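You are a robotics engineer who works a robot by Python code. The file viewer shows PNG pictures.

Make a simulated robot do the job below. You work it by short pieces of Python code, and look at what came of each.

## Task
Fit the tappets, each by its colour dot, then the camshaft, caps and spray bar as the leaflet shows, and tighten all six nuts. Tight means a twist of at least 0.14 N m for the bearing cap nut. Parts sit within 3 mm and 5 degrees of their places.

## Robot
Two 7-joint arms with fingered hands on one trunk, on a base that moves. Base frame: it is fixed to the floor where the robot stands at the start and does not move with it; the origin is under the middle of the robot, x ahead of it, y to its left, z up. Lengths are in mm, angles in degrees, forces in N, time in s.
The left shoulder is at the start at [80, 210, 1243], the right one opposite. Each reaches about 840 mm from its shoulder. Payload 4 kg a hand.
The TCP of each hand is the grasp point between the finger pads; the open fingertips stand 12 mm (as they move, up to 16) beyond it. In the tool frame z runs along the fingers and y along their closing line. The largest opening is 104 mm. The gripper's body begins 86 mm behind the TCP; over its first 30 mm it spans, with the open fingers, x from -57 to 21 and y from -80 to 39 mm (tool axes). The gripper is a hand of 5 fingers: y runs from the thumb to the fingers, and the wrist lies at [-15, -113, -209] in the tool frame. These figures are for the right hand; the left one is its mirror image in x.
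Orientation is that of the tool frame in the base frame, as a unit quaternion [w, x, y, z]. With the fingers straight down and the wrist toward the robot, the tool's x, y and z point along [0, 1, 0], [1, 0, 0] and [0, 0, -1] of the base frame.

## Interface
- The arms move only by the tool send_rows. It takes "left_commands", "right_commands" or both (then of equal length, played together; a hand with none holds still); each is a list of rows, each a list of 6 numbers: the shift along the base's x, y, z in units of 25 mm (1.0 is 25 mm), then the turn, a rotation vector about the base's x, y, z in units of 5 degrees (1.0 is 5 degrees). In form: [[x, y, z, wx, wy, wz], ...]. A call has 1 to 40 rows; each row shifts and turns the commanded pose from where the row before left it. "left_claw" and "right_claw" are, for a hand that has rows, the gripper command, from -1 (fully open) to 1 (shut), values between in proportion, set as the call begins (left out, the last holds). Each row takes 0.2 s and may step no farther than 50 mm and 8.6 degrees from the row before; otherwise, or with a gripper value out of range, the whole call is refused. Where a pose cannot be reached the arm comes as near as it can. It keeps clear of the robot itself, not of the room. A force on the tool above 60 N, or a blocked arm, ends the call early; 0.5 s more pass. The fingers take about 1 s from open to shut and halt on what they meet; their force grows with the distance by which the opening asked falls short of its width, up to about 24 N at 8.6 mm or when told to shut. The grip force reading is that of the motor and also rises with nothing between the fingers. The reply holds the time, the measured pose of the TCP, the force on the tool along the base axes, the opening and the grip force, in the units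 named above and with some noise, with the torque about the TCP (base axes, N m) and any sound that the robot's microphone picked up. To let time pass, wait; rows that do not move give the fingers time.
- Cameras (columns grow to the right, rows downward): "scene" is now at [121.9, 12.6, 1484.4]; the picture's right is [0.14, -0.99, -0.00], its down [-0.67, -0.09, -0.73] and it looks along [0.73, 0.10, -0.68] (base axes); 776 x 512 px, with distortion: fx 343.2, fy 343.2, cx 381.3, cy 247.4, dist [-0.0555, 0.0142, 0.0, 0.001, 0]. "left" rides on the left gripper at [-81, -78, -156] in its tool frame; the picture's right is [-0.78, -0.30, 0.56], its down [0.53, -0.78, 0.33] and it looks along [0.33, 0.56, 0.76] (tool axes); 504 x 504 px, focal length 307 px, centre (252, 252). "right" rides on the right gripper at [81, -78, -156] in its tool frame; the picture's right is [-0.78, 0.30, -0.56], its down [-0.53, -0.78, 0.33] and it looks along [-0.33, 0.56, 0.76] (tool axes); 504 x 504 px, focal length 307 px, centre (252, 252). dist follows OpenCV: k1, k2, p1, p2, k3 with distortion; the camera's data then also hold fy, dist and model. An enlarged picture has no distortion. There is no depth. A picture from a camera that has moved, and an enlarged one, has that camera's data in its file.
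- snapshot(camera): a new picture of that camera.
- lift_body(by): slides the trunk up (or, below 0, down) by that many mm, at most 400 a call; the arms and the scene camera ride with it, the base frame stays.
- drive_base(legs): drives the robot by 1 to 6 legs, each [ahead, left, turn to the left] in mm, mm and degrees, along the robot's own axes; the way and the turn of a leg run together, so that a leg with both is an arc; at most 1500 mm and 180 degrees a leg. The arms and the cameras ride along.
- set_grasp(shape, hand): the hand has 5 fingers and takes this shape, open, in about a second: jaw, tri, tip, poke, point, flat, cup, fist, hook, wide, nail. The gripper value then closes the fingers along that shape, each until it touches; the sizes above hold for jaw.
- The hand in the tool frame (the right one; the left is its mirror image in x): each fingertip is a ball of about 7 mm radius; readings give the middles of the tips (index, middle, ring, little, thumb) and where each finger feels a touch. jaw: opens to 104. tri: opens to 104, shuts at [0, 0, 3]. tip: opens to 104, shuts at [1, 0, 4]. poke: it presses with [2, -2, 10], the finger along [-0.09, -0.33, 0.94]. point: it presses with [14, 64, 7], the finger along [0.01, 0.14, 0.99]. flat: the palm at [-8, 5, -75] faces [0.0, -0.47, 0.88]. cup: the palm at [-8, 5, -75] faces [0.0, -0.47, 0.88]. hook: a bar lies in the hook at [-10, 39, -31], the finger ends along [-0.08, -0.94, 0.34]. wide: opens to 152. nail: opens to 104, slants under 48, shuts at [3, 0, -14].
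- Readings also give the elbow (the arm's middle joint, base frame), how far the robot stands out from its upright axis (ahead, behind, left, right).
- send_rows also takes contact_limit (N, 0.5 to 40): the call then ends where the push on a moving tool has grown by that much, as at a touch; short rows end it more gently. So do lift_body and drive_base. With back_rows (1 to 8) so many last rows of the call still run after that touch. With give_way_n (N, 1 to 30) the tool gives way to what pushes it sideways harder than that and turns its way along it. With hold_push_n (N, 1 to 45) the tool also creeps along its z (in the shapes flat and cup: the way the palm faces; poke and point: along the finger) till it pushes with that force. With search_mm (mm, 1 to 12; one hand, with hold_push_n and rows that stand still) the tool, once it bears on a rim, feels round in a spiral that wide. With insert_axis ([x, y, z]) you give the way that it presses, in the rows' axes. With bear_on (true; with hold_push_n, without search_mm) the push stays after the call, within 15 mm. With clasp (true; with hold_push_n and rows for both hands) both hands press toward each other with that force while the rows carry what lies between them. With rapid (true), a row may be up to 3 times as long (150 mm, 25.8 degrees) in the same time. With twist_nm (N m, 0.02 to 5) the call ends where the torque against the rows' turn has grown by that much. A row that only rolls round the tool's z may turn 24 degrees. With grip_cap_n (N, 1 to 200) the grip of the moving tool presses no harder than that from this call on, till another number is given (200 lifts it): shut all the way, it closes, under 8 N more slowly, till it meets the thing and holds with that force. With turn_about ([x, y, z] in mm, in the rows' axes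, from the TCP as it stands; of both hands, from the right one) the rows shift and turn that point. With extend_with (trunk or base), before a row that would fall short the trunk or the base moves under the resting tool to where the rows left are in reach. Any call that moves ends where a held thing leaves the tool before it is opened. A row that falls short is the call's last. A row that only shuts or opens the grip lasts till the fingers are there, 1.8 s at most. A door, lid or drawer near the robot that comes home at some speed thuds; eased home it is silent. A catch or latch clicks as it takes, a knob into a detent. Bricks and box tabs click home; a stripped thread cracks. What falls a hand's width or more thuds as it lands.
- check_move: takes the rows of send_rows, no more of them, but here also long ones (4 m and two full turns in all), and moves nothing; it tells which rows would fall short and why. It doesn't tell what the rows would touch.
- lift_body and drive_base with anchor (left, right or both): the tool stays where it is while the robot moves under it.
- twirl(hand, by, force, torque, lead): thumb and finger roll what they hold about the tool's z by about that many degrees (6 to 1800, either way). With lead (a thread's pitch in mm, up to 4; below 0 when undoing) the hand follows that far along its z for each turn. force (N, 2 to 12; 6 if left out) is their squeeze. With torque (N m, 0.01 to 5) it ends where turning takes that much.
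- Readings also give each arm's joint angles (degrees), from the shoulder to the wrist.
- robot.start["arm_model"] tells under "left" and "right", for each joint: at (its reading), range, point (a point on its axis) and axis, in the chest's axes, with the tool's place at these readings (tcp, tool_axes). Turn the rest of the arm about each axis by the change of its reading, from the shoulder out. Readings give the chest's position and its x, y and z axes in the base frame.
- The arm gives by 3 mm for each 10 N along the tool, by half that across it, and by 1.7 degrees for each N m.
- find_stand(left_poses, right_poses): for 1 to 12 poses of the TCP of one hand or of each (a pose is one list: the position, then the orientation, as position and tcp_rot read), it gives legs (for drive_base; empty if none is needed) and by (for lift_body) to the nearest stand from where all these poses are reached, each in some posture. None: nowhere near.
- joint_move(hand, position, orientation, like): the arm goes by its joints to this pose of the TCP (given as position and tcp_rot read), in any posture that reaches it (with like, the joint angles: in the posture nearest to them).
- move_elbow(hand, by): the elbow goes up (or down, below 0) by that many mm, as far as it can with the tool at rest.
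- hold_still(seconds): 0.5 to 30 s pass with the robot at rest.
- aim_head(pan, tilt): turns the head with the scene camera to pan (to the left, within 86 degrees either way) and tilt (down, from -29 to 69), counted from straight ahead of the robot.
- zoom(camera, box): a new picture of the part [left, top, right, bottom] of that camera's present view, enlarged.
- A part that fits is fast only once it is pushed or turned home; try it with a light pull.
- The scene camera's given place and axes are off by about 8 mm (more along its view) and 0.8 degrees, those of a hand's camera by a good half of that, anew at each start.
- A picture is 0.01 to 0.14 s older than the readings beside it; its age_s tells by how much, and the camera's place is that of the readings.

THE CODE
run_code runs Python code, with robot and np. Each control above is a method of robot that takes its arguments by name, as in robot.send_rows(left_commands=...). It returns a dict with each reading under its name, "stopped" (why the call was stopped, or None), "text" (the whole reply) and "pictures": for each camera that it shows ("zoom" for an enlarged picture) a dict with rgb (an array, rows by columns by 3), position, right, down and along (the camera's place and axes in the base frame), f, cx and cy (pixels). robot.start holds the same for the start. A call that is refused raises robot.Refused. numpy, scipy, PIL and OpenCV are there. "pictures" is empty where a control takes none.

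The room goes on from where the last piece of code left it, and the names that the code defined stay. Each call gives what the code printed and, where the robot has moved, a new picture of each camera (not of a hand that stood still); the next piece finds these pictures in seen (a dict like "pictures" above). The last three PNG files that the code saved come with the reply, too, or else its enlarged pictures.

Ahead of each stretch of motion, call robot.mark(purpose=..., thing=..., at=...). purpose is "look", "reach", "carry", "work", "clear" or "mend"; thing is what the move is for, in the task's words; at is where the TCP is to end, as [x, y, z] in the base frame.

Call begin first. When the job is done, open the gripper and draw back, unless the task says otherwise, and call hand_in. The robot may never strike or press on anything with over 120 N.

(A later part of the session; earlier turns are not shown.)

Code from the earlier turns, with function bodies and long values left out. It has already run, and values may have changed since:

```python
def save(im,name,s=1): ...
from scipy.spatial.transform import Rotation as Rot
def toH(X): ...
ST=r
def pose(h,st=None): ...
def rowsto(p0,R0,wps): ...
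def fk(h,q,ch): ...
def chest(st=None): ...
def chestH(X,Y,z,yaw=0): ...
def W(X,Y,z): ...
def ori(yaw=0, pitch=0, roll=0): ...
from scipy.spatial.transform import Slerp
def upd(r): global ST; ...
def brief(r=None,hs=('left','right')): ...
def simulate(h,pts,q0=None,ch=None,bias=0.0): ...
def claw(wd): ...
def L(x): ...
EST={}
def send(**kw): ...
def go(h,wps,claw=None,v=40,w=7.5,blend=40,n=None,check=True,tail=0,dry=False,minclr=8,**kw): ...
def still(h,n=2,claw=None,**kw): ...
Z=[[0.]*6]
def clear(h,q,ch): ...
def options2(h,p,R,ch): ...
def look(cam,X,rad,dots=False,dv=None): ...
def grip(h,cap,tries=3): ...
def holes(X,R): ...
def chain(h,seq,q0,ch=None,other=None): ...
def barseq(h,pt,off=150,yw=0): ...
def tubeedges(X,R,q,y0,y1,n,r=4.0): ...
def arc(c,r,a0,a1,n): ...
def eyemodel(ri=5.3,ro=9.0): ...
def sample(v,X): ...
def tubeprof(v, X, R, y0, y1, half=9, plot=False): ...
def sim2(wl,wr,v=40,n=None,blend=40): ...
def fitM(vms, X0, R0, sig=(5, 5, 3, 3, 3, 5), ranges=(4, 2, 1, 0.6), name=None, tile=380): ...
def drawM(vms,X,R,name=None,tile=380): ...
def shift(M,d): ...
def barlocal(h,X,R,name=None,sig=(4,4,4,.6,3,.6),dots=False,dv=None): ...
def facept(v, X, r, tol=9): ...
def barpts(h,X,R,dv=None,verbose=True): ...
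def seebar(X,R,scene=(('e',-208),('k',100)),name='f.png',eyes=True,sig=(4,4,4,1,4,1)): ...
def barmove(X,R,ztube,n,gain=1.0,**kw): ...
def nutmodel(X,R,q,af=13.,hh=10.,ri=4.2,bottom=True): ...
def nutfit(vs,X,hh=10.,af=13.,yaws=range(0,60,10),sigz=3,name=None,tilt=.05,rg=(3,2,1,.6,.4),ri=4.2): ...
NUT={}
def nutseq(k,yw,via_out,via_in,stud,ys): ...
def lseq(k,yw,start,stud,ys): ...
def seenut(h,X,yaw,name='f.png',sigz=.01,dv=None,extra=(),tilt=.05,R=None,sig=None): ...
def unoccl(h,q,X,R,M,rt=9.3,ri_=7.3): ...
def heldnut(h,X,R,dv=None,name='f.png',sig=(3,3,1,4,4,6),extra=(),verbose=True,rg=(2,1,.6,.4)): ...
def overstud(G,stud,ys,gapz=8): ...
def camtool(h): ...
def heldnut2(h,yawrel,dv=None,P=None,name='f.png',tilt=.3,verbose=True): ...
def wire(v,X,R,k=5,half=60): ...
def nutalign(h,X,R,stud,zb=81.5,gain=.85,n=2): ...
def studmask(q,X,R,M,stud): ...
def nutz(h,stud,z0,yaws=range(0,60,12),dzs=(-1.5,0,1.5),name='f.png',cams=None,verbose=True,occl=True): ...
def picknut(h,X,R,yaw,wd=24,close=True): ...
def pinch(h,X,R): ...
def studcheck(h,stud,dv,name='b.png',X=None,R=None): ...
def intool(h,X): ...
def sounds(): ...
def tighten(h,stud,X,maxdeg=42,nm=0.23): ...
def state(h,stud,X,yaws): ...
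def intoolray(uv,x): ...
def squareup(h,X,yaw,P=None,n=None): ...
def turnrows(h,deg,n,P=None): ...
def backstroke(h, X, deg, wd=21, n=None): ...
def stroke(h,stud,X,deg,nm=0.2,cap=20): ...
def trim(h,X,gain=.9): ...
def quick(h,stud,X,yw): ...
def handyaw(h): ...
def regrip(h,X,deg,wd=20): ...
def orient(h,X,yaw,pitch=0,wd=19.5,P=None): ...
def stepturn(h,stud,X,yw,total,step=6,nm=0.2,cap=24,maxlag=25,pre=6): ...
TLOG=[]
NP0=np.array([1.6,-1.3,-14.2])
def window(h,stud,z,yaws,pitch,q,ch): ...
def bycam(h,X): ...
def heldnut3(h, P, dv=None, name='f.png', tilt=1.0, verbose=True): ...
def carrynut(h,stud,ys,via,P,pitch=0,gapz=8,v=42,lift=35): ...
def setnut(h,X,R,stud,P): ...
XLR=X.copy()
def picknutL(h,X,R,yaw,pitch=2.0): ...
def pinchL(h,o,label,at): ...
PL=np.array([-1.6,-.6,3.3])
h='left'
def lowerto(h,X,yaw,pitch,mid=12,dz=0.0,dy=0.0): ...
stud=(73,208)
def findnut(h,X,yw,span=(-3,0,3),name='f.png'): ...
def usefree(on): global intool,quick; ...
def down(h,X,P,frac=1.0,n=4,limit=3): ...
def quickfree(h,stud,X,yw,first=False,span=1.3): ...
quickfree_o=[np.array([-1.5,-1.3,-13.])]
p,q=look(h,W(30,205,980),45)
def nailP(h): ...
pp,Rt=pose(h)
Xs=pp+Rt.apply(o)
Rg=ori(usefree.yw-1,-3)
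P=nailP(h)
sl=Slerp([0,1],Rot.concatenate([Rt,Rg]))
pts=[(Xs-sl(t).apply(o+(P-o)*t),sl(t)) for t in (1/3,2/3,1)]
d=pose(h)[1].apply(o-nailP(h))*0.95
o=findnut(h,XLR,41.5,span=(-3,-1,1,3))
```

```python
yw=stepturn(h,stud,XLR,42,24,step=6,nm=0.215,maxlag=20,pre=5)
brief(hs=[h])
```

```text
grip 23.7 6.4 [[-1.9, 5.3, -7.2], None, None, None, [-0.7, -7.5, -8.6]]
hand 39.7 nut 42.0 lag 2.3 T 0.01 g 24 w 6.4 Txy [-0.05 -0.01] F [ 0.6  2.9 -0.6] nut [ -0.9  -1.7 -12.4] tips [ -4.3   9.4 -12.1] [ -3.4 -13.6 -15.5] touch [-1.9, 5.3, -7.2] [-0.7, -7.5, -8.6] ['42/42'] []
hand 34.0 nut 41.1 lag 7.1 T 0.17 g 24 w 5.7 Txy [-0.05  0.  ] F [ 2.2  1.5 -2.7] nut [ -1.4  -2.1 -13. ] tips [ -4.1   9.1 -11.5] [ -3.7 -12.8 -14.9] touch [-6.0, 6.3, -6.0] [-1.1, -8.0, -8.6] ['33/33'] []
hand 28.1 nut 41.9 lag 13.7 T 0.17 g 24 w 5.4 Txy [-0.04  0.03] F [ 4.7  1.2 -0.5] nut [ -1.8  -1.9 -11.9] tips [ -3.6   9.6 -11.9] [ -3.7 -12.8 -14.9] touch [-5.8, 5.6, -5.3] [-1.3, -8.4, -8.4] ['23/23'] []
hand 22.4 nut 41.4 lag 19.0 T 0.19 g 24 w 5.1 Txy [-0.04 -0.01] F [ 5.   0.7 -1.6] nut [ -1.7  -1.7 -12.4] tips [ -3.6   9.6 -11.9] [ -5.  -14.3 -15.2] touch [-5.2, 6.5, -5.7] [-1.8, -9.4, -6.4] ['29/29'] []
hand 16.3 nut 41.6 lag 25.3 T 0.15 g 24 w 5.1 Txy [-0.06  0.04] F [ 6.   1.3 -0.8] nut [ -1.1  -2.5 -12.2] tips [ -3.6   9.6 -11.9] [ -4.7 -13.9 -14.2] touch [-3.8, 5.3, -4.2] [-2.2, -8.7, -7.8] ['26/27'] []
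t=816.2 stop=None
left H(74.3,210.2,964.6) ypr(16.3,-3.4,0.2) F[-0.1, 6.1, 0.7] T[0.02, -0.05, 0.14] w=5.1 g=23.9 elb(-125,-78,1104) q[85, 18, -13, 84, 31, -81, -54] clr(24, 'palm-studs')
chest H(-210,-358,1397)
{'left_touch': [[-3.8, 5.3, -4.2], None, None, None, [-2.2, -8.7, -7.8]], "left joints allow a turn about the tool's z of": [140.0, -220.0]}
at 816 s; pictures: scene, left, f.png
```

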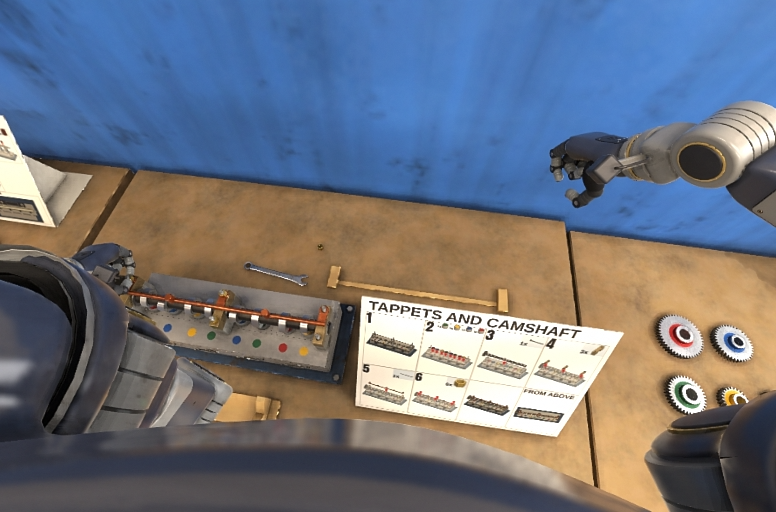

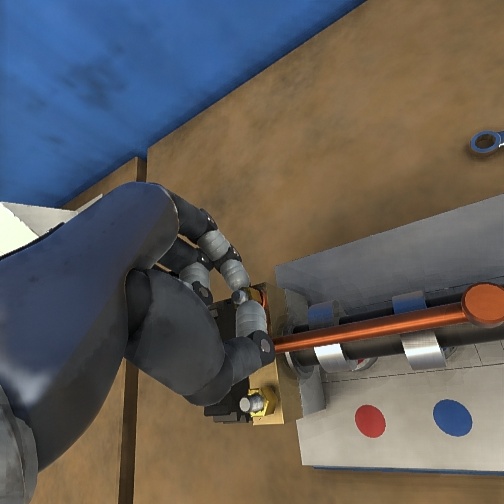

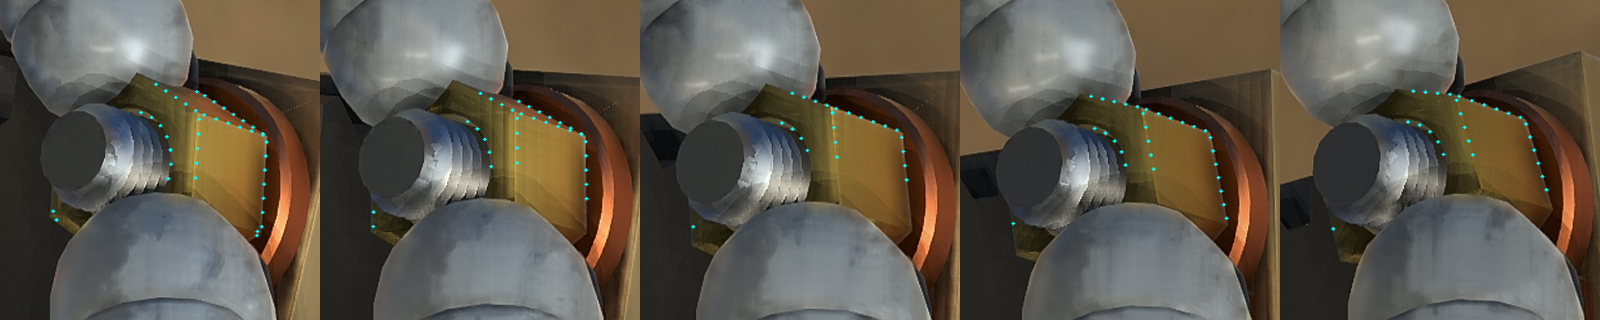

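```python
still(h,n=1,claw=claw(20)); brief(hs=[h]); print(ST[h+'_fingertips'][0],ST[h+'_fingertips'][4]); EST.clear()
quickfree_o[0]=np.array([-1.2,-2,-12.3]); usefree.yw=41.6; o=intool(h,XLR); print(o)
pp,Rt=pose(h); Xs=pp+Rt.apply(o); Rg=ori(99,4.5); P=nailP(h); sl=Slerp([0,1],Rot.concatenate([Rt,Rg])); n=11
pts=[(Xs+[0,0,min(11,6*(i+1))]-sl(t).apply(o+(P-o)*t),sl(t)) for i,t in enumerate(np.linspace(0,1,n+1)[1:])]
rows=rowsto(pp,Rt,pts); c=robot.check_move(left_commands=rows); print(c['text'][:200], simulate(h,pts)); assert 'every row is in reach' in c['text']
send(**{h+'_commands':rows+Z}); brief(hs=[h]); o=findnut(h,XLR,101.6,span=(-4.5,-2,0.5,3)); quickfree_o[0]=o; usefree.yw=101.6
```

```text
t=818.9 stop=None
left H(74.0,210.1,964.5) ypr(16.8,-3.5,0.2) F[-0.5, -0.2, 0.5] T[-0.03, -0.03, 0.01] w=21.1 g=0.1 elb(-125,-78,1104) q[85, 17, -13, 84, 31, -80, -54] clr(23, 'palm-studs')
chest H(-210,-359,1397)
{'left_mean force': [0.32, 0.07, -0.12], 'right_mean force': [0.14, -0.12, 0.18], "left joints allow a turn about the tool's z of": [140.0, -220.0]}
[-3.3, 18.3, -13.5] [-3.7, -17.7, -14.7]
   flats 41.5 ['54/55']
[ -0.86  -1.47 -11.62]
every row is in reach
left fingertips at the last pose, as now bent (base frame): [[913.0, 937.0, 989.0], [903.0, 912.0, 1022.0], [887.0, 907.0, 1029.0], [877.0, 903.0, 1035.0], [916.0, 902.0, 988.0]] (array([ 66.,   8., -20.,  94., -30., -76.,  54.]), np.float64(0.0), (30, 'palm-studs', 0))
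t=821.7 stop=None
left H(72.5,210.7,974.7) ypr(98.1,4.7,-0.2) F[0.5, -0.6, 0.9] T[0.0, -0.01, -0.01] w=21.0 g=0.1 elb(-126,-131,1097) q[65, 7, -17, 94, -30, -75, 53] clr(33, 'palm-studs')
chest H(-210,-359,1397)
{"left joints allow a turn about the tool's z of": [240.0, -150.0]}
nut [ 73.67 204.87  72.67] yaw 102.20945939902379 ['42/44'] in tool [ 1.81 -3.22 -2.95]
at 822 s; pictures: scene, left, f.png
```

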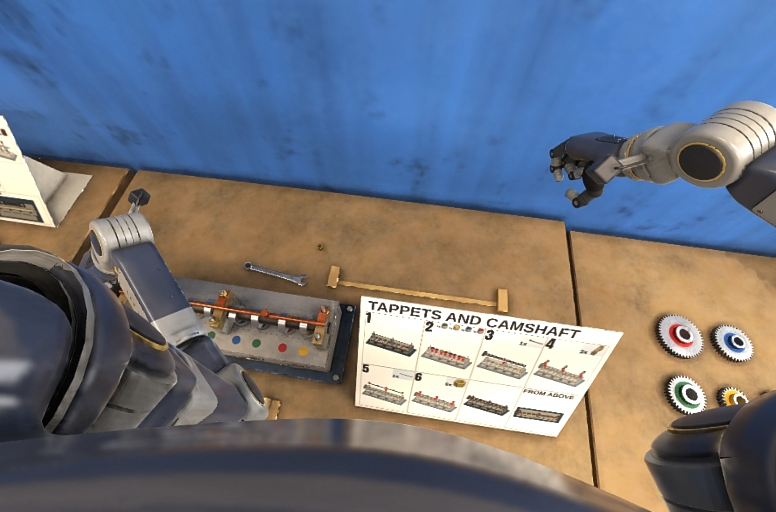

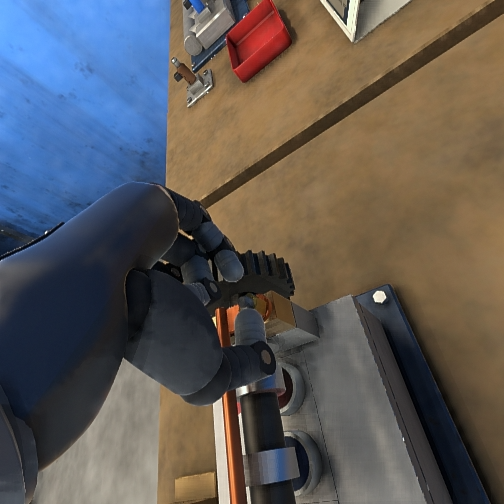

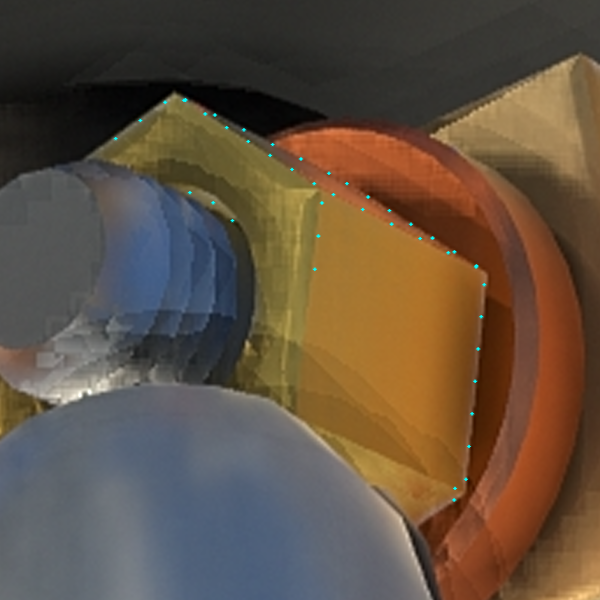

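```python
EST.clear(); P=np.array([-0.8,-1.4,-13.6]); d=pose(h)[1].apply(o-P)
rows=[[d[0]/25*.95,d[1]/25*.95,d[2]/25*.2,0,0,0]]+[[0,0,d[2]/25*.8/3,0,0,0]]*3
send(**{h+'_commands':[L(r) for r in rows]+Z},contact_limit=3); brief(hs=[h])
o=findnut(h,XLR,102,span=(-4.5,-2,0.5,3)); quickfree_o[0]=o; print(ST[h+'_fingertips'])
p,q=look(h,XLR,45); save(p['rgb'],'a.png',1.5)
```

```text
t=823.1 stop=None
left H(71.2,207.7,961.6) ypr(98.0,4.6,-0.1) F[-0.6, -0.3, -0.7] T[-0.01, 0.05, 0.01] w=21.0 g=0.0 elb(-127,-133,1096) q[65, 6, -17, 93, -31, -73, 54] clr(22, 'palm-studs')
chest H(-210,-359,1397)
{"left joints allow a turn about the tool's z of": [230.0, -140.0]}
nut [ 71.97 206.46  72.67] yaw 101.86526088204764 ['74/77'] in tool [ -1.39  -0.48 -14.36]
[[-3.3, 18.3, -13.5], [9.2, -4.7, -46.9], [24.6, -7.5, -55.7], [36.1, -8.7, -61.9], [-3.7, -17.7, -14.7]]
at 823 s; pictures: scene, left, f.png, a.png
```

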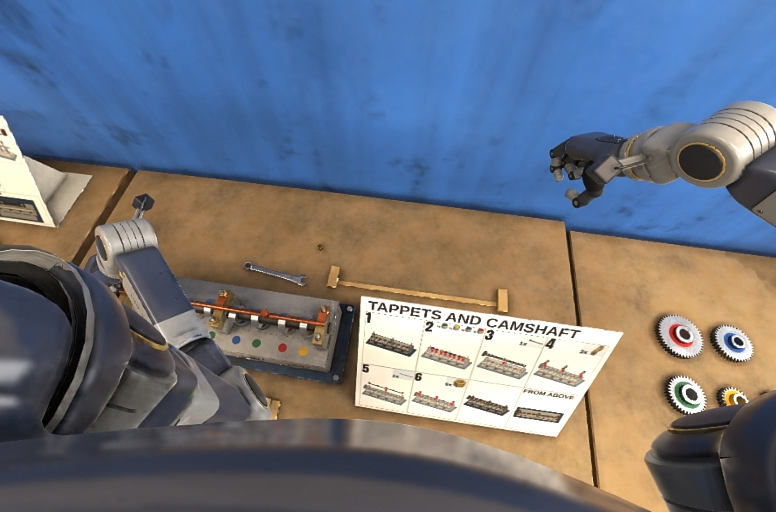

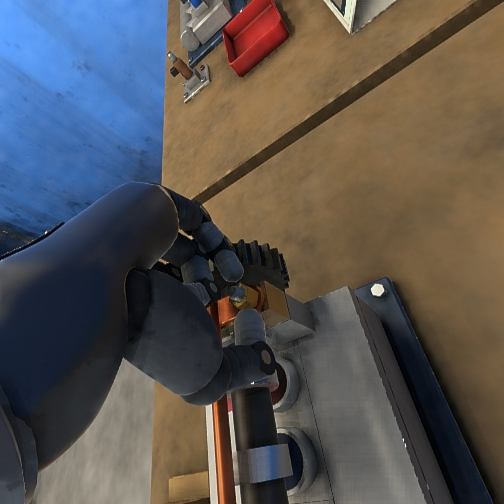

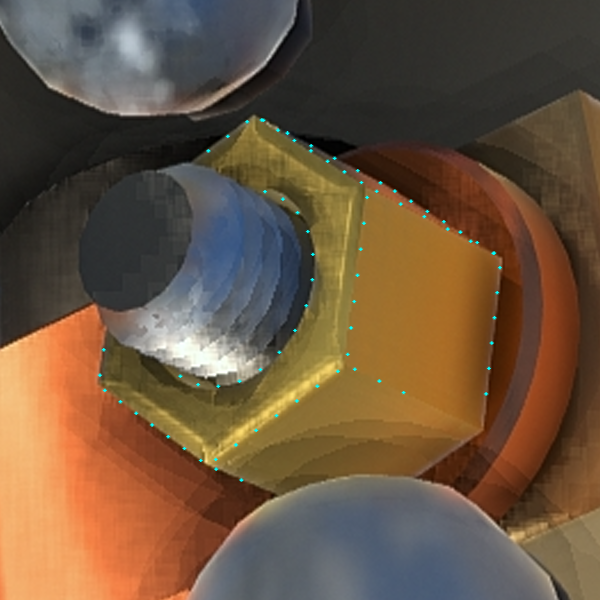

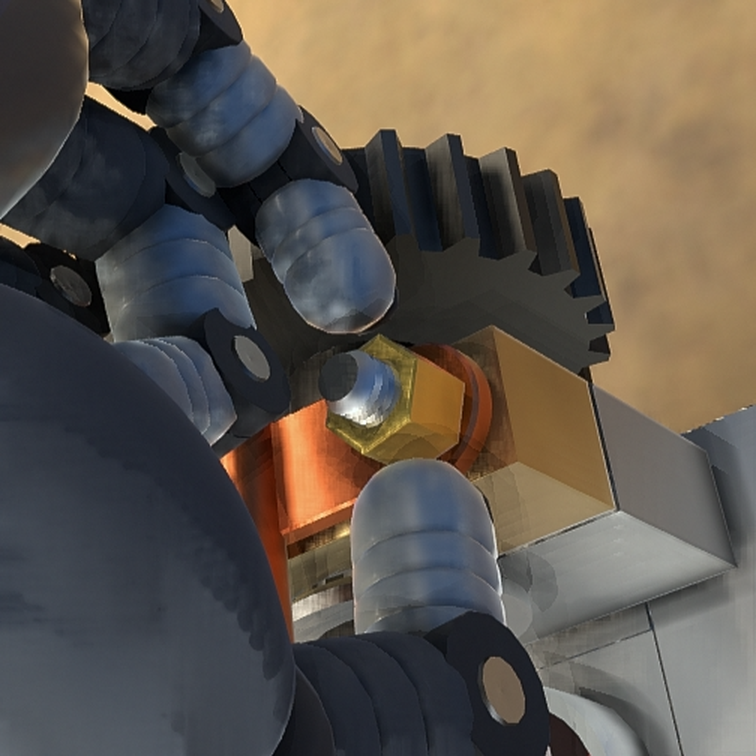

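```python
def stepturn(h,stud,X,yw,total,step=6,nm=0.2,cap=24,maxlag=25,pre=4,press=7):
    if ST[h+'_gripper_force']<10: grip(h,cap)
    done=0; ims=[]; P=nailP(h); Ts=[]
    while True:
        yw,o,e=quick(h,stud,X,yw); Rt=pose(h)[1]; F=Rt.inv().apply(ST[h+'_force']); Tq=np.array(ST[h+'_wrist_torque']); f=np.array(ST[h+'_fingertips']); tc=ST.get(h+'_touch') or [None]*5
        Tn=Tq-np.cross(Rt.apply(o+[0,0,5])/1000,ST[h+'_force']); T=Tn[2]
        lag=(yw-handyaw(h)+20)%60-20; ims.append(drawM(*quick.vms,tile=320)); Ts.append(T); TLOG.append((stud,round(yw,1),round(T,3)))
        print('hand %.1f nut %.1f lag %.1f T %.2f g %.0f w %.1f'%(handyaw(h),yw,lag,T,ST[h+'_gripper_force'],ST[h+'_grip_width']),'Txy',Rt.inv().apply(Tn)[:2].round(2),'F',F.round(1),'nut',o.round(1),'tips',f[0],f[4],'touch',tc[0],tc[4],e,sounds())
        if (len(Ts)>1 and np.mean(Ts[-2:])>=nm) or done>=total or lag>maxlag or abs(o[0]-P[0])>3.5 or ST['stopped']: break
        rows=turnrows(h,step,1); d=np.zeros(3)
        want=pre*np.clip((T-.05)/.08,0,1); d[0]=np.clip((F[0]-want)*0.18,-1.,1.)+0.4*(o[0]-P[0]-0.1*F[0])
        d[1]=np.clip(F[1]*0.1,-.6,.6); d[2]=np.clip((F[2]+press)*0.22,-1,1.2); d=Rt.apply(d)
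        rows[0][:3]=L(np.array(rows[0][:3])+d/25); send(**{h+'_commands':rows}); done+=step; yw-=step*0.5
    while len(ims)%5: ims.append(ims[0]*0)
    save(np.concatenate([np.concatenate(ims[i:i+5],1) for i in range(0,len(ims),5)],0),'f.png'); return yw
yw=stepturn(h,stud,XLR,102,30,step=6,nm=0.22,maxlag=18,pre=3,press=7)
brief(hs=[h])
```

```text
grip 24.2 8.3 [[-1.1, 6.3, -9.2], None, None, None, [-0.4, -6.8, -9.5]]
hand 98.0 nut 102.0 lag 4.0 T -0.00 g 24 w 8.3 Txy [0.03 0.05] F [-0.5  1.2 -0.1] nut [ -1.7  -0.4 -14.2] tips [ -2.9  11.4 -12.5] [ -2.6 -13.4 -14.6] touch [-1.1, 6.3, -9.2] [-0.4, -6.8, -9.5] ['43/45'] []
hand 92.2 nut 101.3 lag 9.1 T 0.12 g 24 w 8.2 Txy [ 0.05 -0.  ] F [ 1.9 -0.2 -2.4] nut [ -1.9  -0.1 -13.4] tips [ -2.9  11.4 -12.5] [ -3.9 -13.5 -14.3] touch [-4.5, 7.1, -9.4] [-0.4, -6.8, -7.4] ['31/31'] []
hand 86.7 nut 100.7 lag 14.0 T 0.15 g 24 w 8.3 Txy [0.06 0.02] F [ 4.2 -1.2 -5.3] nut [ -2.6  -0.4 -13.8] tips [ -2.9  11.4 -12.5] [ -5.3 -14.  -15.7] touch [-4.9, 6.4, -10.2] [-1.7, -8.5, -7.6] ['31/31'] []
hand 80.8 nut 100.8 lag 20.0 T 0.20 g 24 w 8.2 Txy [ 0.04 -0.02] F [ 4.7 -0.7 -4.1] nut [ -1.9   0.4 -13.4] tips [ -2.9  11.4 -12.5] [ -5.3 -14.  -15.7] touch [-4.7, 6.9, -8.5] [-3.1, -8.6, -8.5] ['36/37'] []
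t=826.4 stop=None
left H(68.5,208.8,963.2) ypr(80.8,4.5,-0.2) F[-4.8, 0.0, 4.0] T[-0.05, -0.07, 0.2] w=8.2 g=24.2 elb(-136,-155,1098) q[69, 2, -13, 97, -18, -62, 29] clr(22, 'palm-studs')
chest H(-211,-360,1397)
{'left_touch': [[-4.7, 6.9, -8.5], None, None, None, [-3.1, -8.6, -8.5]], "left joints allow a turn about the tool's z of": [210.0, -160.0]}
at 826 s; pictures: scene, left, f.png
```

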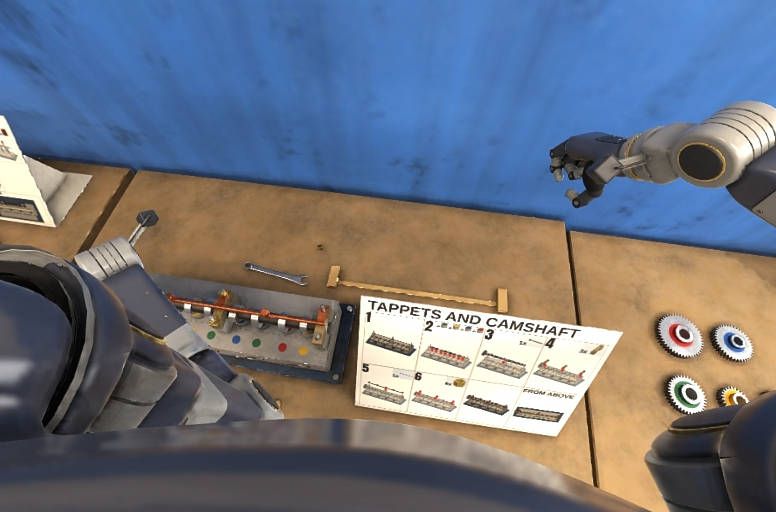

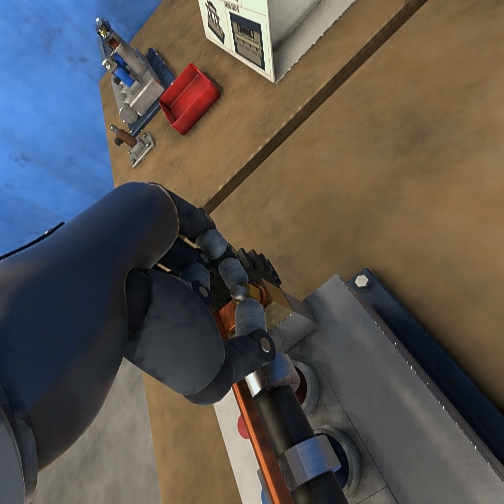

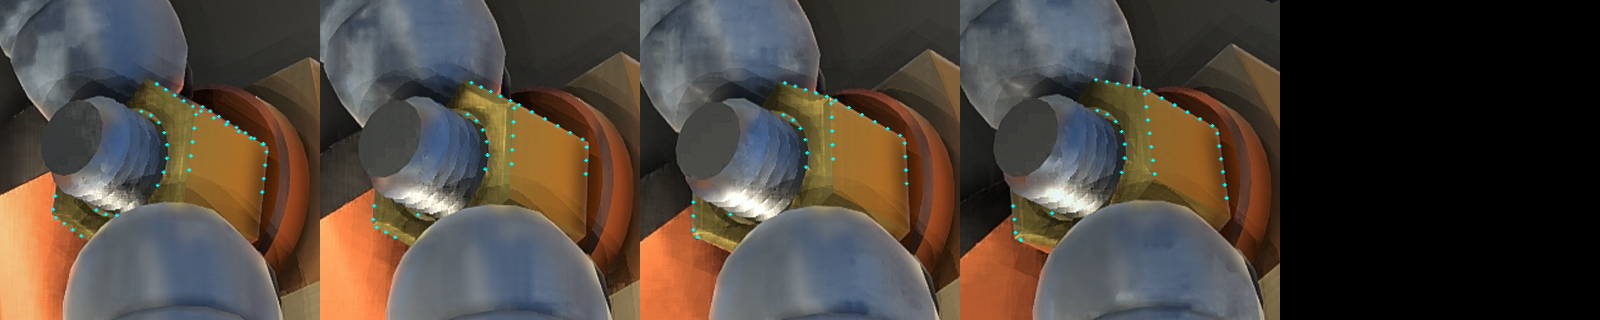

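```python
def twistnow(h,n=6):
    Ts=[]
    for i in range(n):
        upd(robot.hold_still(seconds=0.5)); Rt=pose(h)[1]; Ts.append((np.array(ST[h+'_wrist_torque'])-np.cross(Rt.apply(nailP(h)+[0,0,5])/1000,ST[h+'_force']))[2])
    print(np.round(Ts,2),np.mean(Ts).round(3),ST[h+'_force'],ST.get(h+'_touch'))
twistnow(h,5); print(quick(h,stud,XLR,100.8))
```

```text
[0.19 0.16 0.17 0.21 0.17] 0.179 [-4.4, 0.0, 3.3] [[-5.1, 6.3, -9.4], None, None, None, [-3.0, -8.0, -8.8]]
(np.float64(100.50420487521836), array([ -2.07,   0.15, -13.29]), ['33/35'])
at 829 s; pictures: scene, 3123_zoom.png
```

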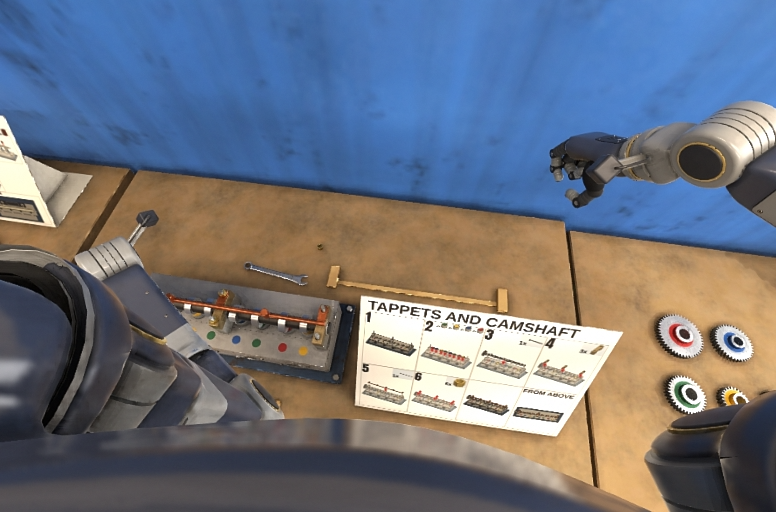

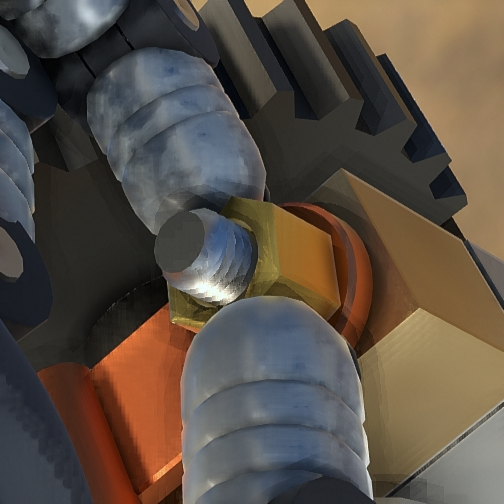

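```python
usefree(False)
print(ST['trunk travel left (down, up)'],ST['stands out'],ST['robot x, y, heading'],ST['head pan, tilt']); print(toH(fk('left',ST['left_joint angles'],chest())[2][1]))
q0=np.array(ST['left_joint angles']); qr=np.array(ST['right_joint angles']); pp,Rt=pose(h); c0=toH(chest()[0])
def plan(cx,cy,cz,y1=-72,ys=-70,y4=-80,verbose=True):
    ch=chestH(cx,cy,cz); print('--- stand',cx,cy,cz,'right clear',clear('right',qr,ch))
    seq=[('lift',[(fk(h,q0,ch)[0]+[0,0,90],Rt)]),
      ('out',[(W(200,20,1040),ori(0)),(W(275,-120,950),ori(y1,2))]),('pick',[(W(279.8,-128.7,832),ori(y1,2))]),
      ('in',[(W(270,-130,900),ori(y1,2)),(W(170,-170,1030),ori(ys,2)),(W(73,-208,1030),ori(ys,2))]),('set',[(W(73,-208,980),ori(ys,2))]),
      ('up',[(W(73,-208,1030),ori(ys,2))]),('to4',[(W(-100,-220,1030),ori(y4,2)),(W(-150,-340,930),ori(y4,2))]),('pick4',[(W(-150,-352,832),ori(y4,2))]),
      ('in4',[(W(-150,-340,920),ori(y4,2)),(W(-90,-220,1030),ori(ys,2)),(W(19,-208,1030),ori(ys,2))]),('set4',[(W(19,-208,976),ori(ys,2))])]
    q=chain(h,seq,q0,ch,other=qr)
    window(h,(19,-208),961,range(-40,-130,-20),5,q,ch)
for s in ((-380,-360,1396),(-380,-400,1330),(-320,-400,1396)): plan(*s)
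```

```text
[-771.0, 69.0] [547.0, 270.0, 623.0, 562.0] [600.0, 363.8, -3.5] [9.9, 62.1]
[-129.81 -150.92  490.87]
--- stand -380 -360 1396 right clear (103, 'thumb-leaflet')
lift [69, 9, -13, 108, -15, -79, 24] 0.0 (111, 'palm-studs', 0) arm 197 [-296. -123. 1096.] (310, 'upper', 'upper')
out [13, 71, -28, 3, 71, -70, -106] 107.2 (104, 'palm-studs', 7) arm 154 [ -33.  -78. 1281.] (310, 'upper', 'upper')
pick [11, 65, -25, 3, 75, -60, -116] 316.7 (78, 'fing-wall', 1) arm 105 [ -44.  -91. 1252.] (310, 'upper', 'upper')
in [42, 24, -42, 92, 52, -92, -60] 411.1 (33, 'fing-leaflet', 10) arm 133 [-230.  -68. 1115.] (310, 'upper', 'upper')
set [43, 20, -43, 86, 50, -86, -67] 0.0 (35, 'fing-leaflet', 0) arm 96 [-246.  -79. 1108.] (310, 'upper', 'upper')
up [42, 24, -42, 92, 52, -92, -60] 0.0 (33, 'fing-leaflet', 2) arm 133 [-230.  -68. 1115.] (310, 'upper', 'upper')
to4 [48, -39, -37, 111, 16, -83, -99] 0.1 (29, 'fing-leaflet', 0) arm 138 [-445. -292. 1172.] (261, 'upper', 'upper')
pick4 [50, -34, -36, 90, 21, -69, -107] 0.0 (30, 'fing-leaflet', 3) arm 88 [-427. -281. 1155.] (268, 'upper', 'upper')
in4 [59, 16, -55, 104, 50, -95, -60] 0.1 (39, 'fing-leaflet', 0) arm 147 [-278.  -80. 1104.] (310, 'upper', 'upper')
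set4 [62, 10, -57, 97, 46, -90, -70] 0.0 (31, 'fing-leaflet', 1) arm 94 [-297. -106. 1098.] (310, 'upper', 'upper')
    -40 [70, -14, -50, 106, 26, -76, -64] 0.0 (21, 'palm-studs') [-345. -225. 1107.]
    -60 [68, 0, -55, 98, 40, -85, -72] 0.2 (21, 'palm-studs') [-321. -155. 1095.]
    -80 [61, 15, -58, 89, 54, -90, -79] 0.1 (18, 'palm-studs') [-283.  -83. 1103.]
    -100 [52, 26, -59, 80, 65, -95, -90] 0.1 (19, 'palm-studs') [-240.  -43. 1121.]
    -120 [43, 35, -61, 71, 71, -101, -103] 0.1 (17, 'fing-leaflet') [-193.  -25. 1144.]
--- stand -380 -400 1330 right clear (37, 'thumb-leaflet')
lift [69, 9, -13, 108, -15, -79, 24] 0.0 (66, 'cam-studs', 0) arm 133 [-296. -163. 1030.] (310, 'upper', 'upper')
out [18, 74, -26, 3, 66, -78, -101] 63.9 (68, 'palm-studs', 3) arm 138 [ -35.  -94. 1230.] (310, 'upper', 'upper')
pick [12, 77, -21, 3, 71, -64, -121] 334.3 (68, 'fing-wall', 3) arm 123 [ -21. -123. 1244.] (310, 'upper', 'upper')
in [41, 31, -33, 96, 57, -103, -57] 332.2 (33, 'fing-leaflet', 10) arm 133 [-203.  -90. 1063.] (310, 'upper', 'upper')
set [42, 26, -35, 92, 53, -98, -64] 0.0 (35, 'fing-leaflet', 0) arm 100 [-222. -103. 1052.] (310, 'upper', 'upper')
up [41, 31, -33, 96, 57, -103, -57] 0.0 (33, 'fing-leaflet', 2) arm 133 [-203.  -90. 1063.] (310, 'upper', 'upper')
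to4 [106, 37, -142, 124, 47, -62, -42] 2.5 (29, 'fing-leaflet', 0) arm 136 [-366.   -8. 1099.] (300, 'palm', 'cam')
pick4 [90, 40, -146, 106, 46, -38, -38] 5.0 (28, 'fing-leaflet', 3) arm 87 [-313.   15. 1110.] (310, 'upper', 'upper')
in4 [76, 65, -94, 107, 92, -64, -44] 0.0 (39, 'fing-leaflet', 0) arm 140 [-255.   79. 1204.] (310, 'upper', 'upper')
set4 [77, 60, -100, 103, 87, -60, -50] 0.0 (31, 'fing-leaflet', 1) arm 95 [-262.   69. 1182.] (310, 'upper', 'upper')
    -40 [91, 51, -111, 113, 56, -49, -14] 0.0 (21, 'palm-studs') [-324.   47. 1146.]
    -60 [83, 58, -106, 105, 82, -51, -43] 0.0 (17, 'palm-studs') [-289.   68. 1175.]
    -80 [75, 60, -101, 96, 97, -62, -66] 0.0 (21, 'palm-studs') [-253.   68. 1182.]
    -100 [65, 62, -97, 86, 105, -74, -84] 0.2 (21, 'palm-studs') [-207.   59. 1191.]
    -120 [55, 65, -95, 78, 108, -85, -100] 0.1 (17, 'fing-leaflet') [-162.   45. 1204.]
--- stand -320 -400 1396 right clear (116, 'thumb-leaflet')
lift [69, 9, -13, 108, -15, -79, 24] 0.0 (64, 'palm-studs', 0) arm 181 [-236. -163. 1096.] (310, 'upper', 'upper')
out [28, 56, -32, 23, 67, -77, -97] 0.0 (105, 'palm-studs', 6) arm 126 [ -35.  -68. 1214.] (310, 'upper', 'upper')
pick [17, 62, -26, 3, 74, -63, -120] 195.7 (77, 'fing-wall', 3) arm 111 [   1. -107. 1239.] (310, 'upper', 'upper')
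in [55, 14, -42, 103, 49, -102, -68] 174.9 (33, 'fing-leaflet', 10) arm 131 [-219. -135. 1100.] (310, 'upper', 'upper')
set [57, 9, -42, 96, 45, -96, -77] 0.0 (35, 'fing-leaflet', 0) arm 94 [-235. -156. 1096.] (310, 'upper', 'upper')
up [55, 14, -42, 103, 49, -102, -68] 0.0 (33, 'fing-leaflet', 2) arm 131 [-219. -135. 1100.] (310, 'upper', 'upper')
to4 [19, -43, -14, 118, 31, -77, -97] 31.8 (29, 'fing-leaflet', 0) arm 139 [-450. -257. 1189.] (300, 'upper', 'upper')
pick4 [20, -37, -14, 96, 34, -64, -105] 0.0 (30, 'fing-leaflet', 3) arm 90 [-427. -253. 1167.] (301, 'upper', 'upper')
in4 [22, 2, 1, 112, 42, -111, -77] 0.0 (39, 'fing-leaflet', 0) arm 142 [-250. -194. 1095.] (310, 'upper', 'upper')
set4 [22, -3, 1, 105, 40, -102, -85] 0.0 (31, 'fing-leaflet', 1) arm 91 [-274. -204. 1097.] (310, 'upper', 'upper')
    -40 [25, -18, 0, 112, 38, -77, -68] 0.0 (21, 'palm-studs') [-343. -237. 1116.]
    -60 [23, -8, 3, 106, 42, -93, -82] 0.1 (17, 'palm-studs') [-298. -215. 1101.]
    -80 [21, 1, 3, 98, 42, -106, -95] 0.1 (21, 'palm-studs') [-255. -196. 1095.]
    -100 [27, 8, -7, 90, 41, -114, -107] 12.0 (20, 'palm-studs') [-223. -178. 1095.]
    -120 [56, 22, -56, 83, 57, -114, -110] 17.3 (17, 'palm-studs') [-198.  -96. 1113.]
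at 829 s; pictures: none, as the robot has not moved
```

```python
ch=chest(); ch2=chestH(-380,-360,1396)
for y1 in (-12,-72):
    print('yaw',y1)
    seq=[('lift',[(pp+[0,0,55],Rt)]),('out',[(W(190,60,1040),ori((81+y1)/2)),(W(272,-115,960),ori(y1,2)),(W(279.8,-128.7,878),ori(y1,2))]),('pick',[(W(279.8,-128.7,832),ori(y1,2))]),
     ('up',[(W(279.8,-128.7,900),ori(y1,2)),(W(260,-160,1040),ori(-72,2))])]
    q=chain(h,seq,q0,ch,other=qr)
    for ys in (-60,-75,-90):
        q2=chain(h,[('set%d'%ys,[(W(73,-208,1030),ori(ys,2)),(W(73,-208,980),ori(ys,2))])],q,ch2,other=qr)
print(options2(h,W(279.8,-128.7,832),ori(-72,2),ch)[::3])
```

```text
yaw -12
lift [69, 6, -13, 104, -17, -73, 27] 0.0 (37, 'palm-studs', 0) arm 114 [-129. -138. 1095.] (310, 'upper', 'upper')
out [46, 5, -37, 80, 21, -48, -29] 0.0 (53, 'fore-studs', 16) arm 55 [-131. -135. 1096.] (310, 'upper', 'upper')
pick [45, 6, -37, 70, 24, -40, -32] 0.0 (19, 'fore-studs', 2) arm 19 [-127. -131. 1096.] (310, 'upper', 'upper')
up [45, 30, -38, 86, 57, -96, -66] 0.1 (33, 'fore-studs', 0) arm 89 [ -40.  -47. 1128.] (310, 'upper', 'upper')
set-60 [44, 15, -42, 91, 44, -82, -59] 0.0 (40, 'palm-studs', 4) arm 97 [-265.  -96. 1102.] (310, 'upper', 'upper')
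set-75 [41, 22, -43, 84, 52, -88, -70] 0.0 (37, 'fing-leaflet', 2) arm 96 [-236.  -75. 1112.] (310, 'upper', 'upper')
set-90 [38, 29, -44, 76, 59, -93, -82] 0.0 (34, 'fing-leaflet', 3) arm 96 [-205.  -57. 1126.] (310, 'upper', 'upper')
yaw -72
lift [69, 6, -13, 104, -17, -73, 27] 0.0 (37, 'palm-studs', 0) arm 114 [-129. -138. 1095.] (310, 'upper', 'upper')
out [40, 29, -35, 54, 56, -76, -92] 0.0 (74, 'fore-studs', 23) arm 77 [ -35.  -59. 1126.] (310, 'upper', 'upper')
pick [36, 30, -34, 42, 60, -70, -99] 0.0 (55, 'fore-studs', 2) arm 54 [ -25.  -63. 1128.] (310, 'upper', 'upper')
up [42, 29, -35, 86, 55, -97, -67] 0.1 (62, 'fore-studs', 0) arm 86 [ -38.  -56. 1126.] (310, 'upper', 'upper')
set-60 [41, 15, -38, 91, 43, -83, -60] 0.0 (40, 'palm-studs', 4) arm 100 [-262. -100. 1101.] (310, 'upper', 'upper')
set-75 [39, 22, -39, 84, 51, -89, -71] 0.0 (37, 'fing-leaflet', 2) arm 101 [-233.  -79. 1111.] (310, 'upper', 'upper')
set-90 [36, 28, -40, 76, 57, -94, -82] 0.0 (34, 'fing-leaflet', 3) arm 96 [-206.  -65. 1123.] (310, 'upper', 'upper')
[(67, 6, 1261, [42, 61, -130, 42, 158, -41, -111]), (65, 29, 1232, [46, 55, -115, 42, 135, -44, -103]), (64, 40, 1199, [49, 48, -98, 42, 113, -50, -98]), (64, 40, 1168, [49, 41, -79, 42, 93, -57, -96]), (59, 40, 1137, [42, 33, -50, 42, 69, -66, -97]), (53, 40, 1126, [33, 29, -26, 42, 55, -71, -100]), (54, 40, 1122, [22, 28, -2, 42, 42, -75, -104]), (58, 36, 1124, [11, 29, 22, 42, 29, -79, -109]), (65, 34, 1134, [1, 32, 45, 42, 14, -81, -114]), (59, 34, 1154, [-5, 38, 68, 42, -2, -81, -121]), (66, 35, 1183, [-7, 45, 89, 42, -20, -80, -128]), (67, 37, 1219, [-6, 53, 109, 42, -40, -76, -135]), (64, 19, 1256, [-1, 60, 128, 42, -60, -70, -141])]
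at 829 s; pictures: none, as the robot has not moved
```

```python
h='left'; robot.mark(purpose='clear',thing='left rear bearing cap nut',at=L(pose(h)[0]+[0,0,55]))
still(h,n=1,claw=claw(21)); brief(hs=[h]); assert ST[h+'_grip_width']>17; EST.clear(); pp,Rt=pose(h)
go(h,[(pp+[0,0,30],Rt),(pp+[8,-5,55],Rt)],v=20,blend=10); 
upd(robot.set_grasp(shape='tip',hand=h)); brief(hs=[h])
X1,f1=NUT[1]; Rg=ori(-72.2,2); tg=X1-Rg.apply(PL)+[0,0,46]
robot.mark(purpose='reach',thing='fifth bearing cap nut',at=L(X1-Rg.apply(PL)))
wps=[(W(190,60,1035),ori(5)),(tg+[-6,12,75],Rg),(tg,Rg)]
go(h,wps,dry=True)
go(h,wps,claw=claw(23.5),tail=1,blend=35); brief(hs=[h])
X,R=seenut(h,X1,47.8); print(bycam(h,X))
```

```text
t=831.3 stop=None
left H(68.5,209.1,963.1) ypr(81.1,4.6,-0.2) F[0.0, 0.9, 0.0] T[0.01, 0.0, -0.03] w=22.0 g=0.0 elb(-136,-155,1098) q[69, 2, -13, 97, -19, -62, 30] clr(23, 'palm-studs')
chest H(-211,-359,1397)
{'left_mean force': [-0.31, 0.23, 0.22], 'right_mean force': [-0.12, 0.07, 0.02], "left joints allow a turn about the tool's z of": [210.0, -170.0]}
t=833.6 stop=None
left H(81.0,203.3,1015.0) ypr(80.1,4.6,-0.2) F[0.3, 0.9, -0.4] T[-0.01, 0.0, -0.03] w=99.0 g=0.2 elb(-130,-138,1096) q[67, 6, -14, 104, -18, -72, 28] clr(74, 'palm-studs')
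chest H(-211,-359,1397)
24 every row is in reach (array([ 39.,  29., -35.,  53.,  56., -76., -92.]), np.float64(0.0), (75, 'fore-studs', 23))
t=839.6 stop=None
left H(285.3,-126.9,878.5) ypr(-72.3,2.0,-0.0) F[0.2, 0.6, -0.1] T[0.01, 0.0, -0.01] w=22.0 g=0.1 elb(-30,-60,1126) q[39, 29, -33, 53, 56, -77, -93] clr(75, 'fore-studs')
chest H(-210,-359,1397)
{"left joints allow a turn about the tool's z of": [70.0, -240.0]}
nut [ 281.2  -131.15  829.52] ypr [47.74 -0.   -0.  ] ['108/111']
   in tool [-5.19  1.17 49.05]
[-2.49 -1.6  50.58]
at 840 s; pictures: scene, left, f.png
```

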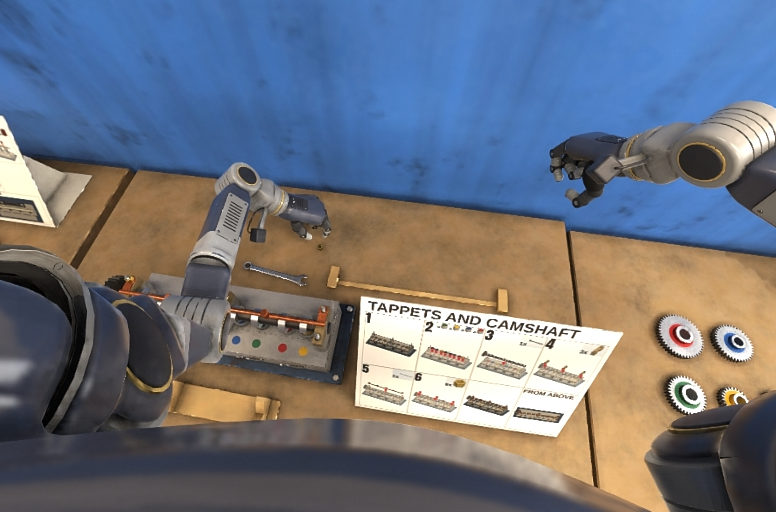

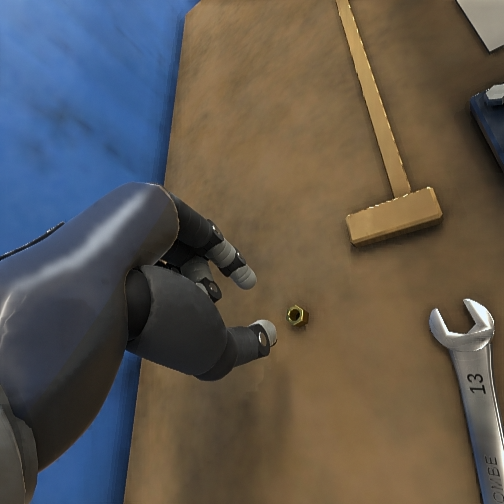

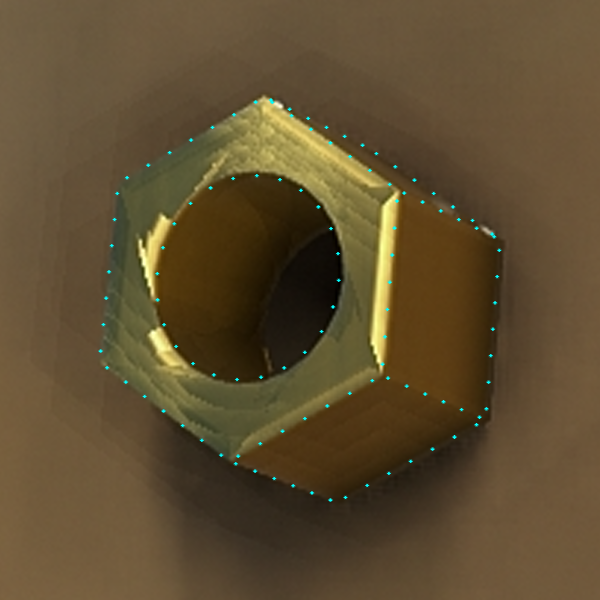

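```python
X,R,o=picknutL(h,X,R,-72.3)
```

```text
t=842.3 stop=stopped in row 8 (left hand): the force on the tool changed by as much as was asked; the commanded pose now lies on the row's line, as far along as the tool got
left H(283.0,-131.7,833.4) ypr(-72.3,2.0,-0.0) F[0.3, 0.6, 0.2] T[0.0, -0.01, -0.01] w=22.2 g=0.1 elb(-23,-65,1125) q[35, 30, -32, 42, 58, -70, -99] clr(55, 'fore-studs')
chest H(-208,-360,1396)
{"left joints allow a turn about the tool's z of": [40.0, -210.0], 'stopped in row 8 (left hand)': "the force on the tool changed by as much as was asked; the commanded pose now lies on the row's line, as far along as the tool got"}
nut [ 282.04 -131.25  829.52] ypr [48.09 -0.   -0.  ] ['104/111']
   in tool [-0.82 -0.84  3.85]
   by the camera [ 0.94 -2.4   4.92] [[-0.3, 18.6, 3.1], [7.1, -4.4, -47.3], [24.6, -7.0, -54.5], [36.5, -8.0, -62.3], [0.4, -20.4, 2.4]]
at 842 s; pictures: scene, left, a.png
```

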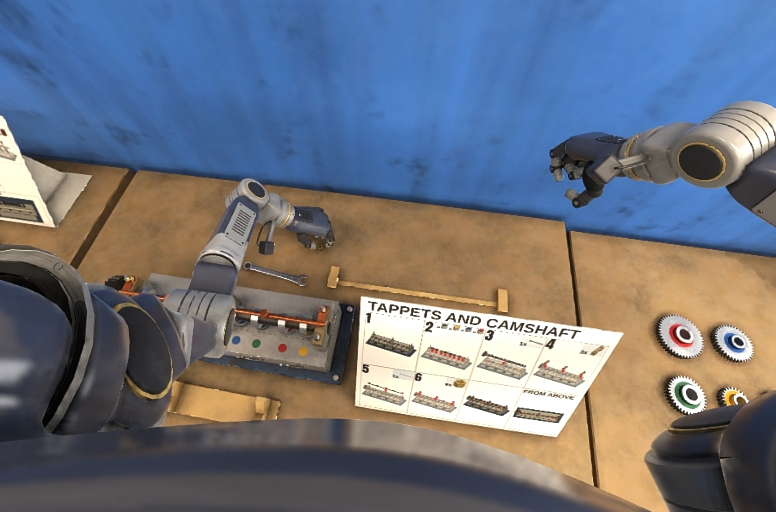

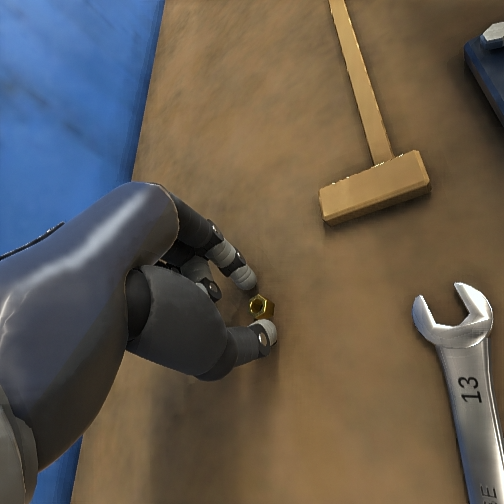

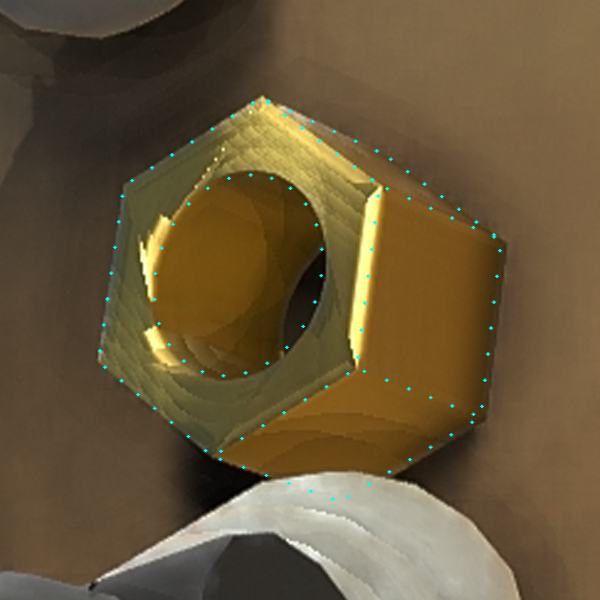

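```python
d=pose(h)[1].apply([0.9,-0.8,0])+[0,0,-0.9]
send(**{h+'_commands':[[*L(d/25),0,0,0]]+Z,h+'_claw':1},grip_cap_n=7.5); brief(hs=[h]); print(ST[h+'_fingertips'])
robot.mark(purpose='carry',thing='fifth bearing cap nut',at=L(W(73,-208,978)))
send(**{h+'_commands':[[0,0,5/25,0,0,0],[0,0,8/25,0,0,0]]+Z}); brief(hs=[h]); print(ST[h+'_fingertips'])
X,R=heldnut3(h,PL,tilt=2)
```

```text
t=843.2 stop=None
left H(284.3,-128.8,833.9) ypr(-72.1,2.1,-0.0) F[0.2, 0.5, 2.2] T[0.03, 0.0, 0.04] w=8.0 g=6.5 elb(-21,-66,1128) q[35, 30, -32, 42, 58, -70, -100] clr(56, 'fore-studs')
chest H(-209,-360,1396)
{'left_touch': [[-0.8, 4.1, 4.3], None, None, None, [-3.0, -14.3, 9.1]], "left joints allow a turn about the tool's z of": [40.0, -210.0]}
[[-0.4, 10.1, 4.6], [7.1, -4.4, -47.3], [24.6, -7.0, -54.5], [36.5, -8.0, -62.3], [-0.3, -15.3, 3.3]]
t=844.2 stop=None
left H(282.4,-129.4,844.4) ypr(-72.2,2.0,-0.0) F[0.4, -0.2, -0.2] T[0.01, 0.0, -0.01] w=8.1 g=7.6 elb(-26,-64,1130) q[36, 29, -32, 45, 57, -72, -98] clr(60, 'fore-studs')
chest H(-208,-360,1396)
{'left_touch': [[-0.3, 4.3, 3.5], None, None, None, [-0.9, -7.9, 3.9]], "left joints allow a turn about the tool's z of": [40.0, -210.0]}
[[-2.3, 9.1, 3.5], [7.8, -3.3, -56.5], [25.3, -5.7, -64.5], [36.0, -7.5, -69.3], [0.3, -14.2, 2.9]]
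nut [ 281.1  -129.4   842.08] ypr [-74.98   4.27  -1.88] ['55/59']
   in tool [-1.21 -1.89  3.77] bottom [ 280.59 -128.76  -72.89]
at 844 s; pictures: scene, left, f.png
```

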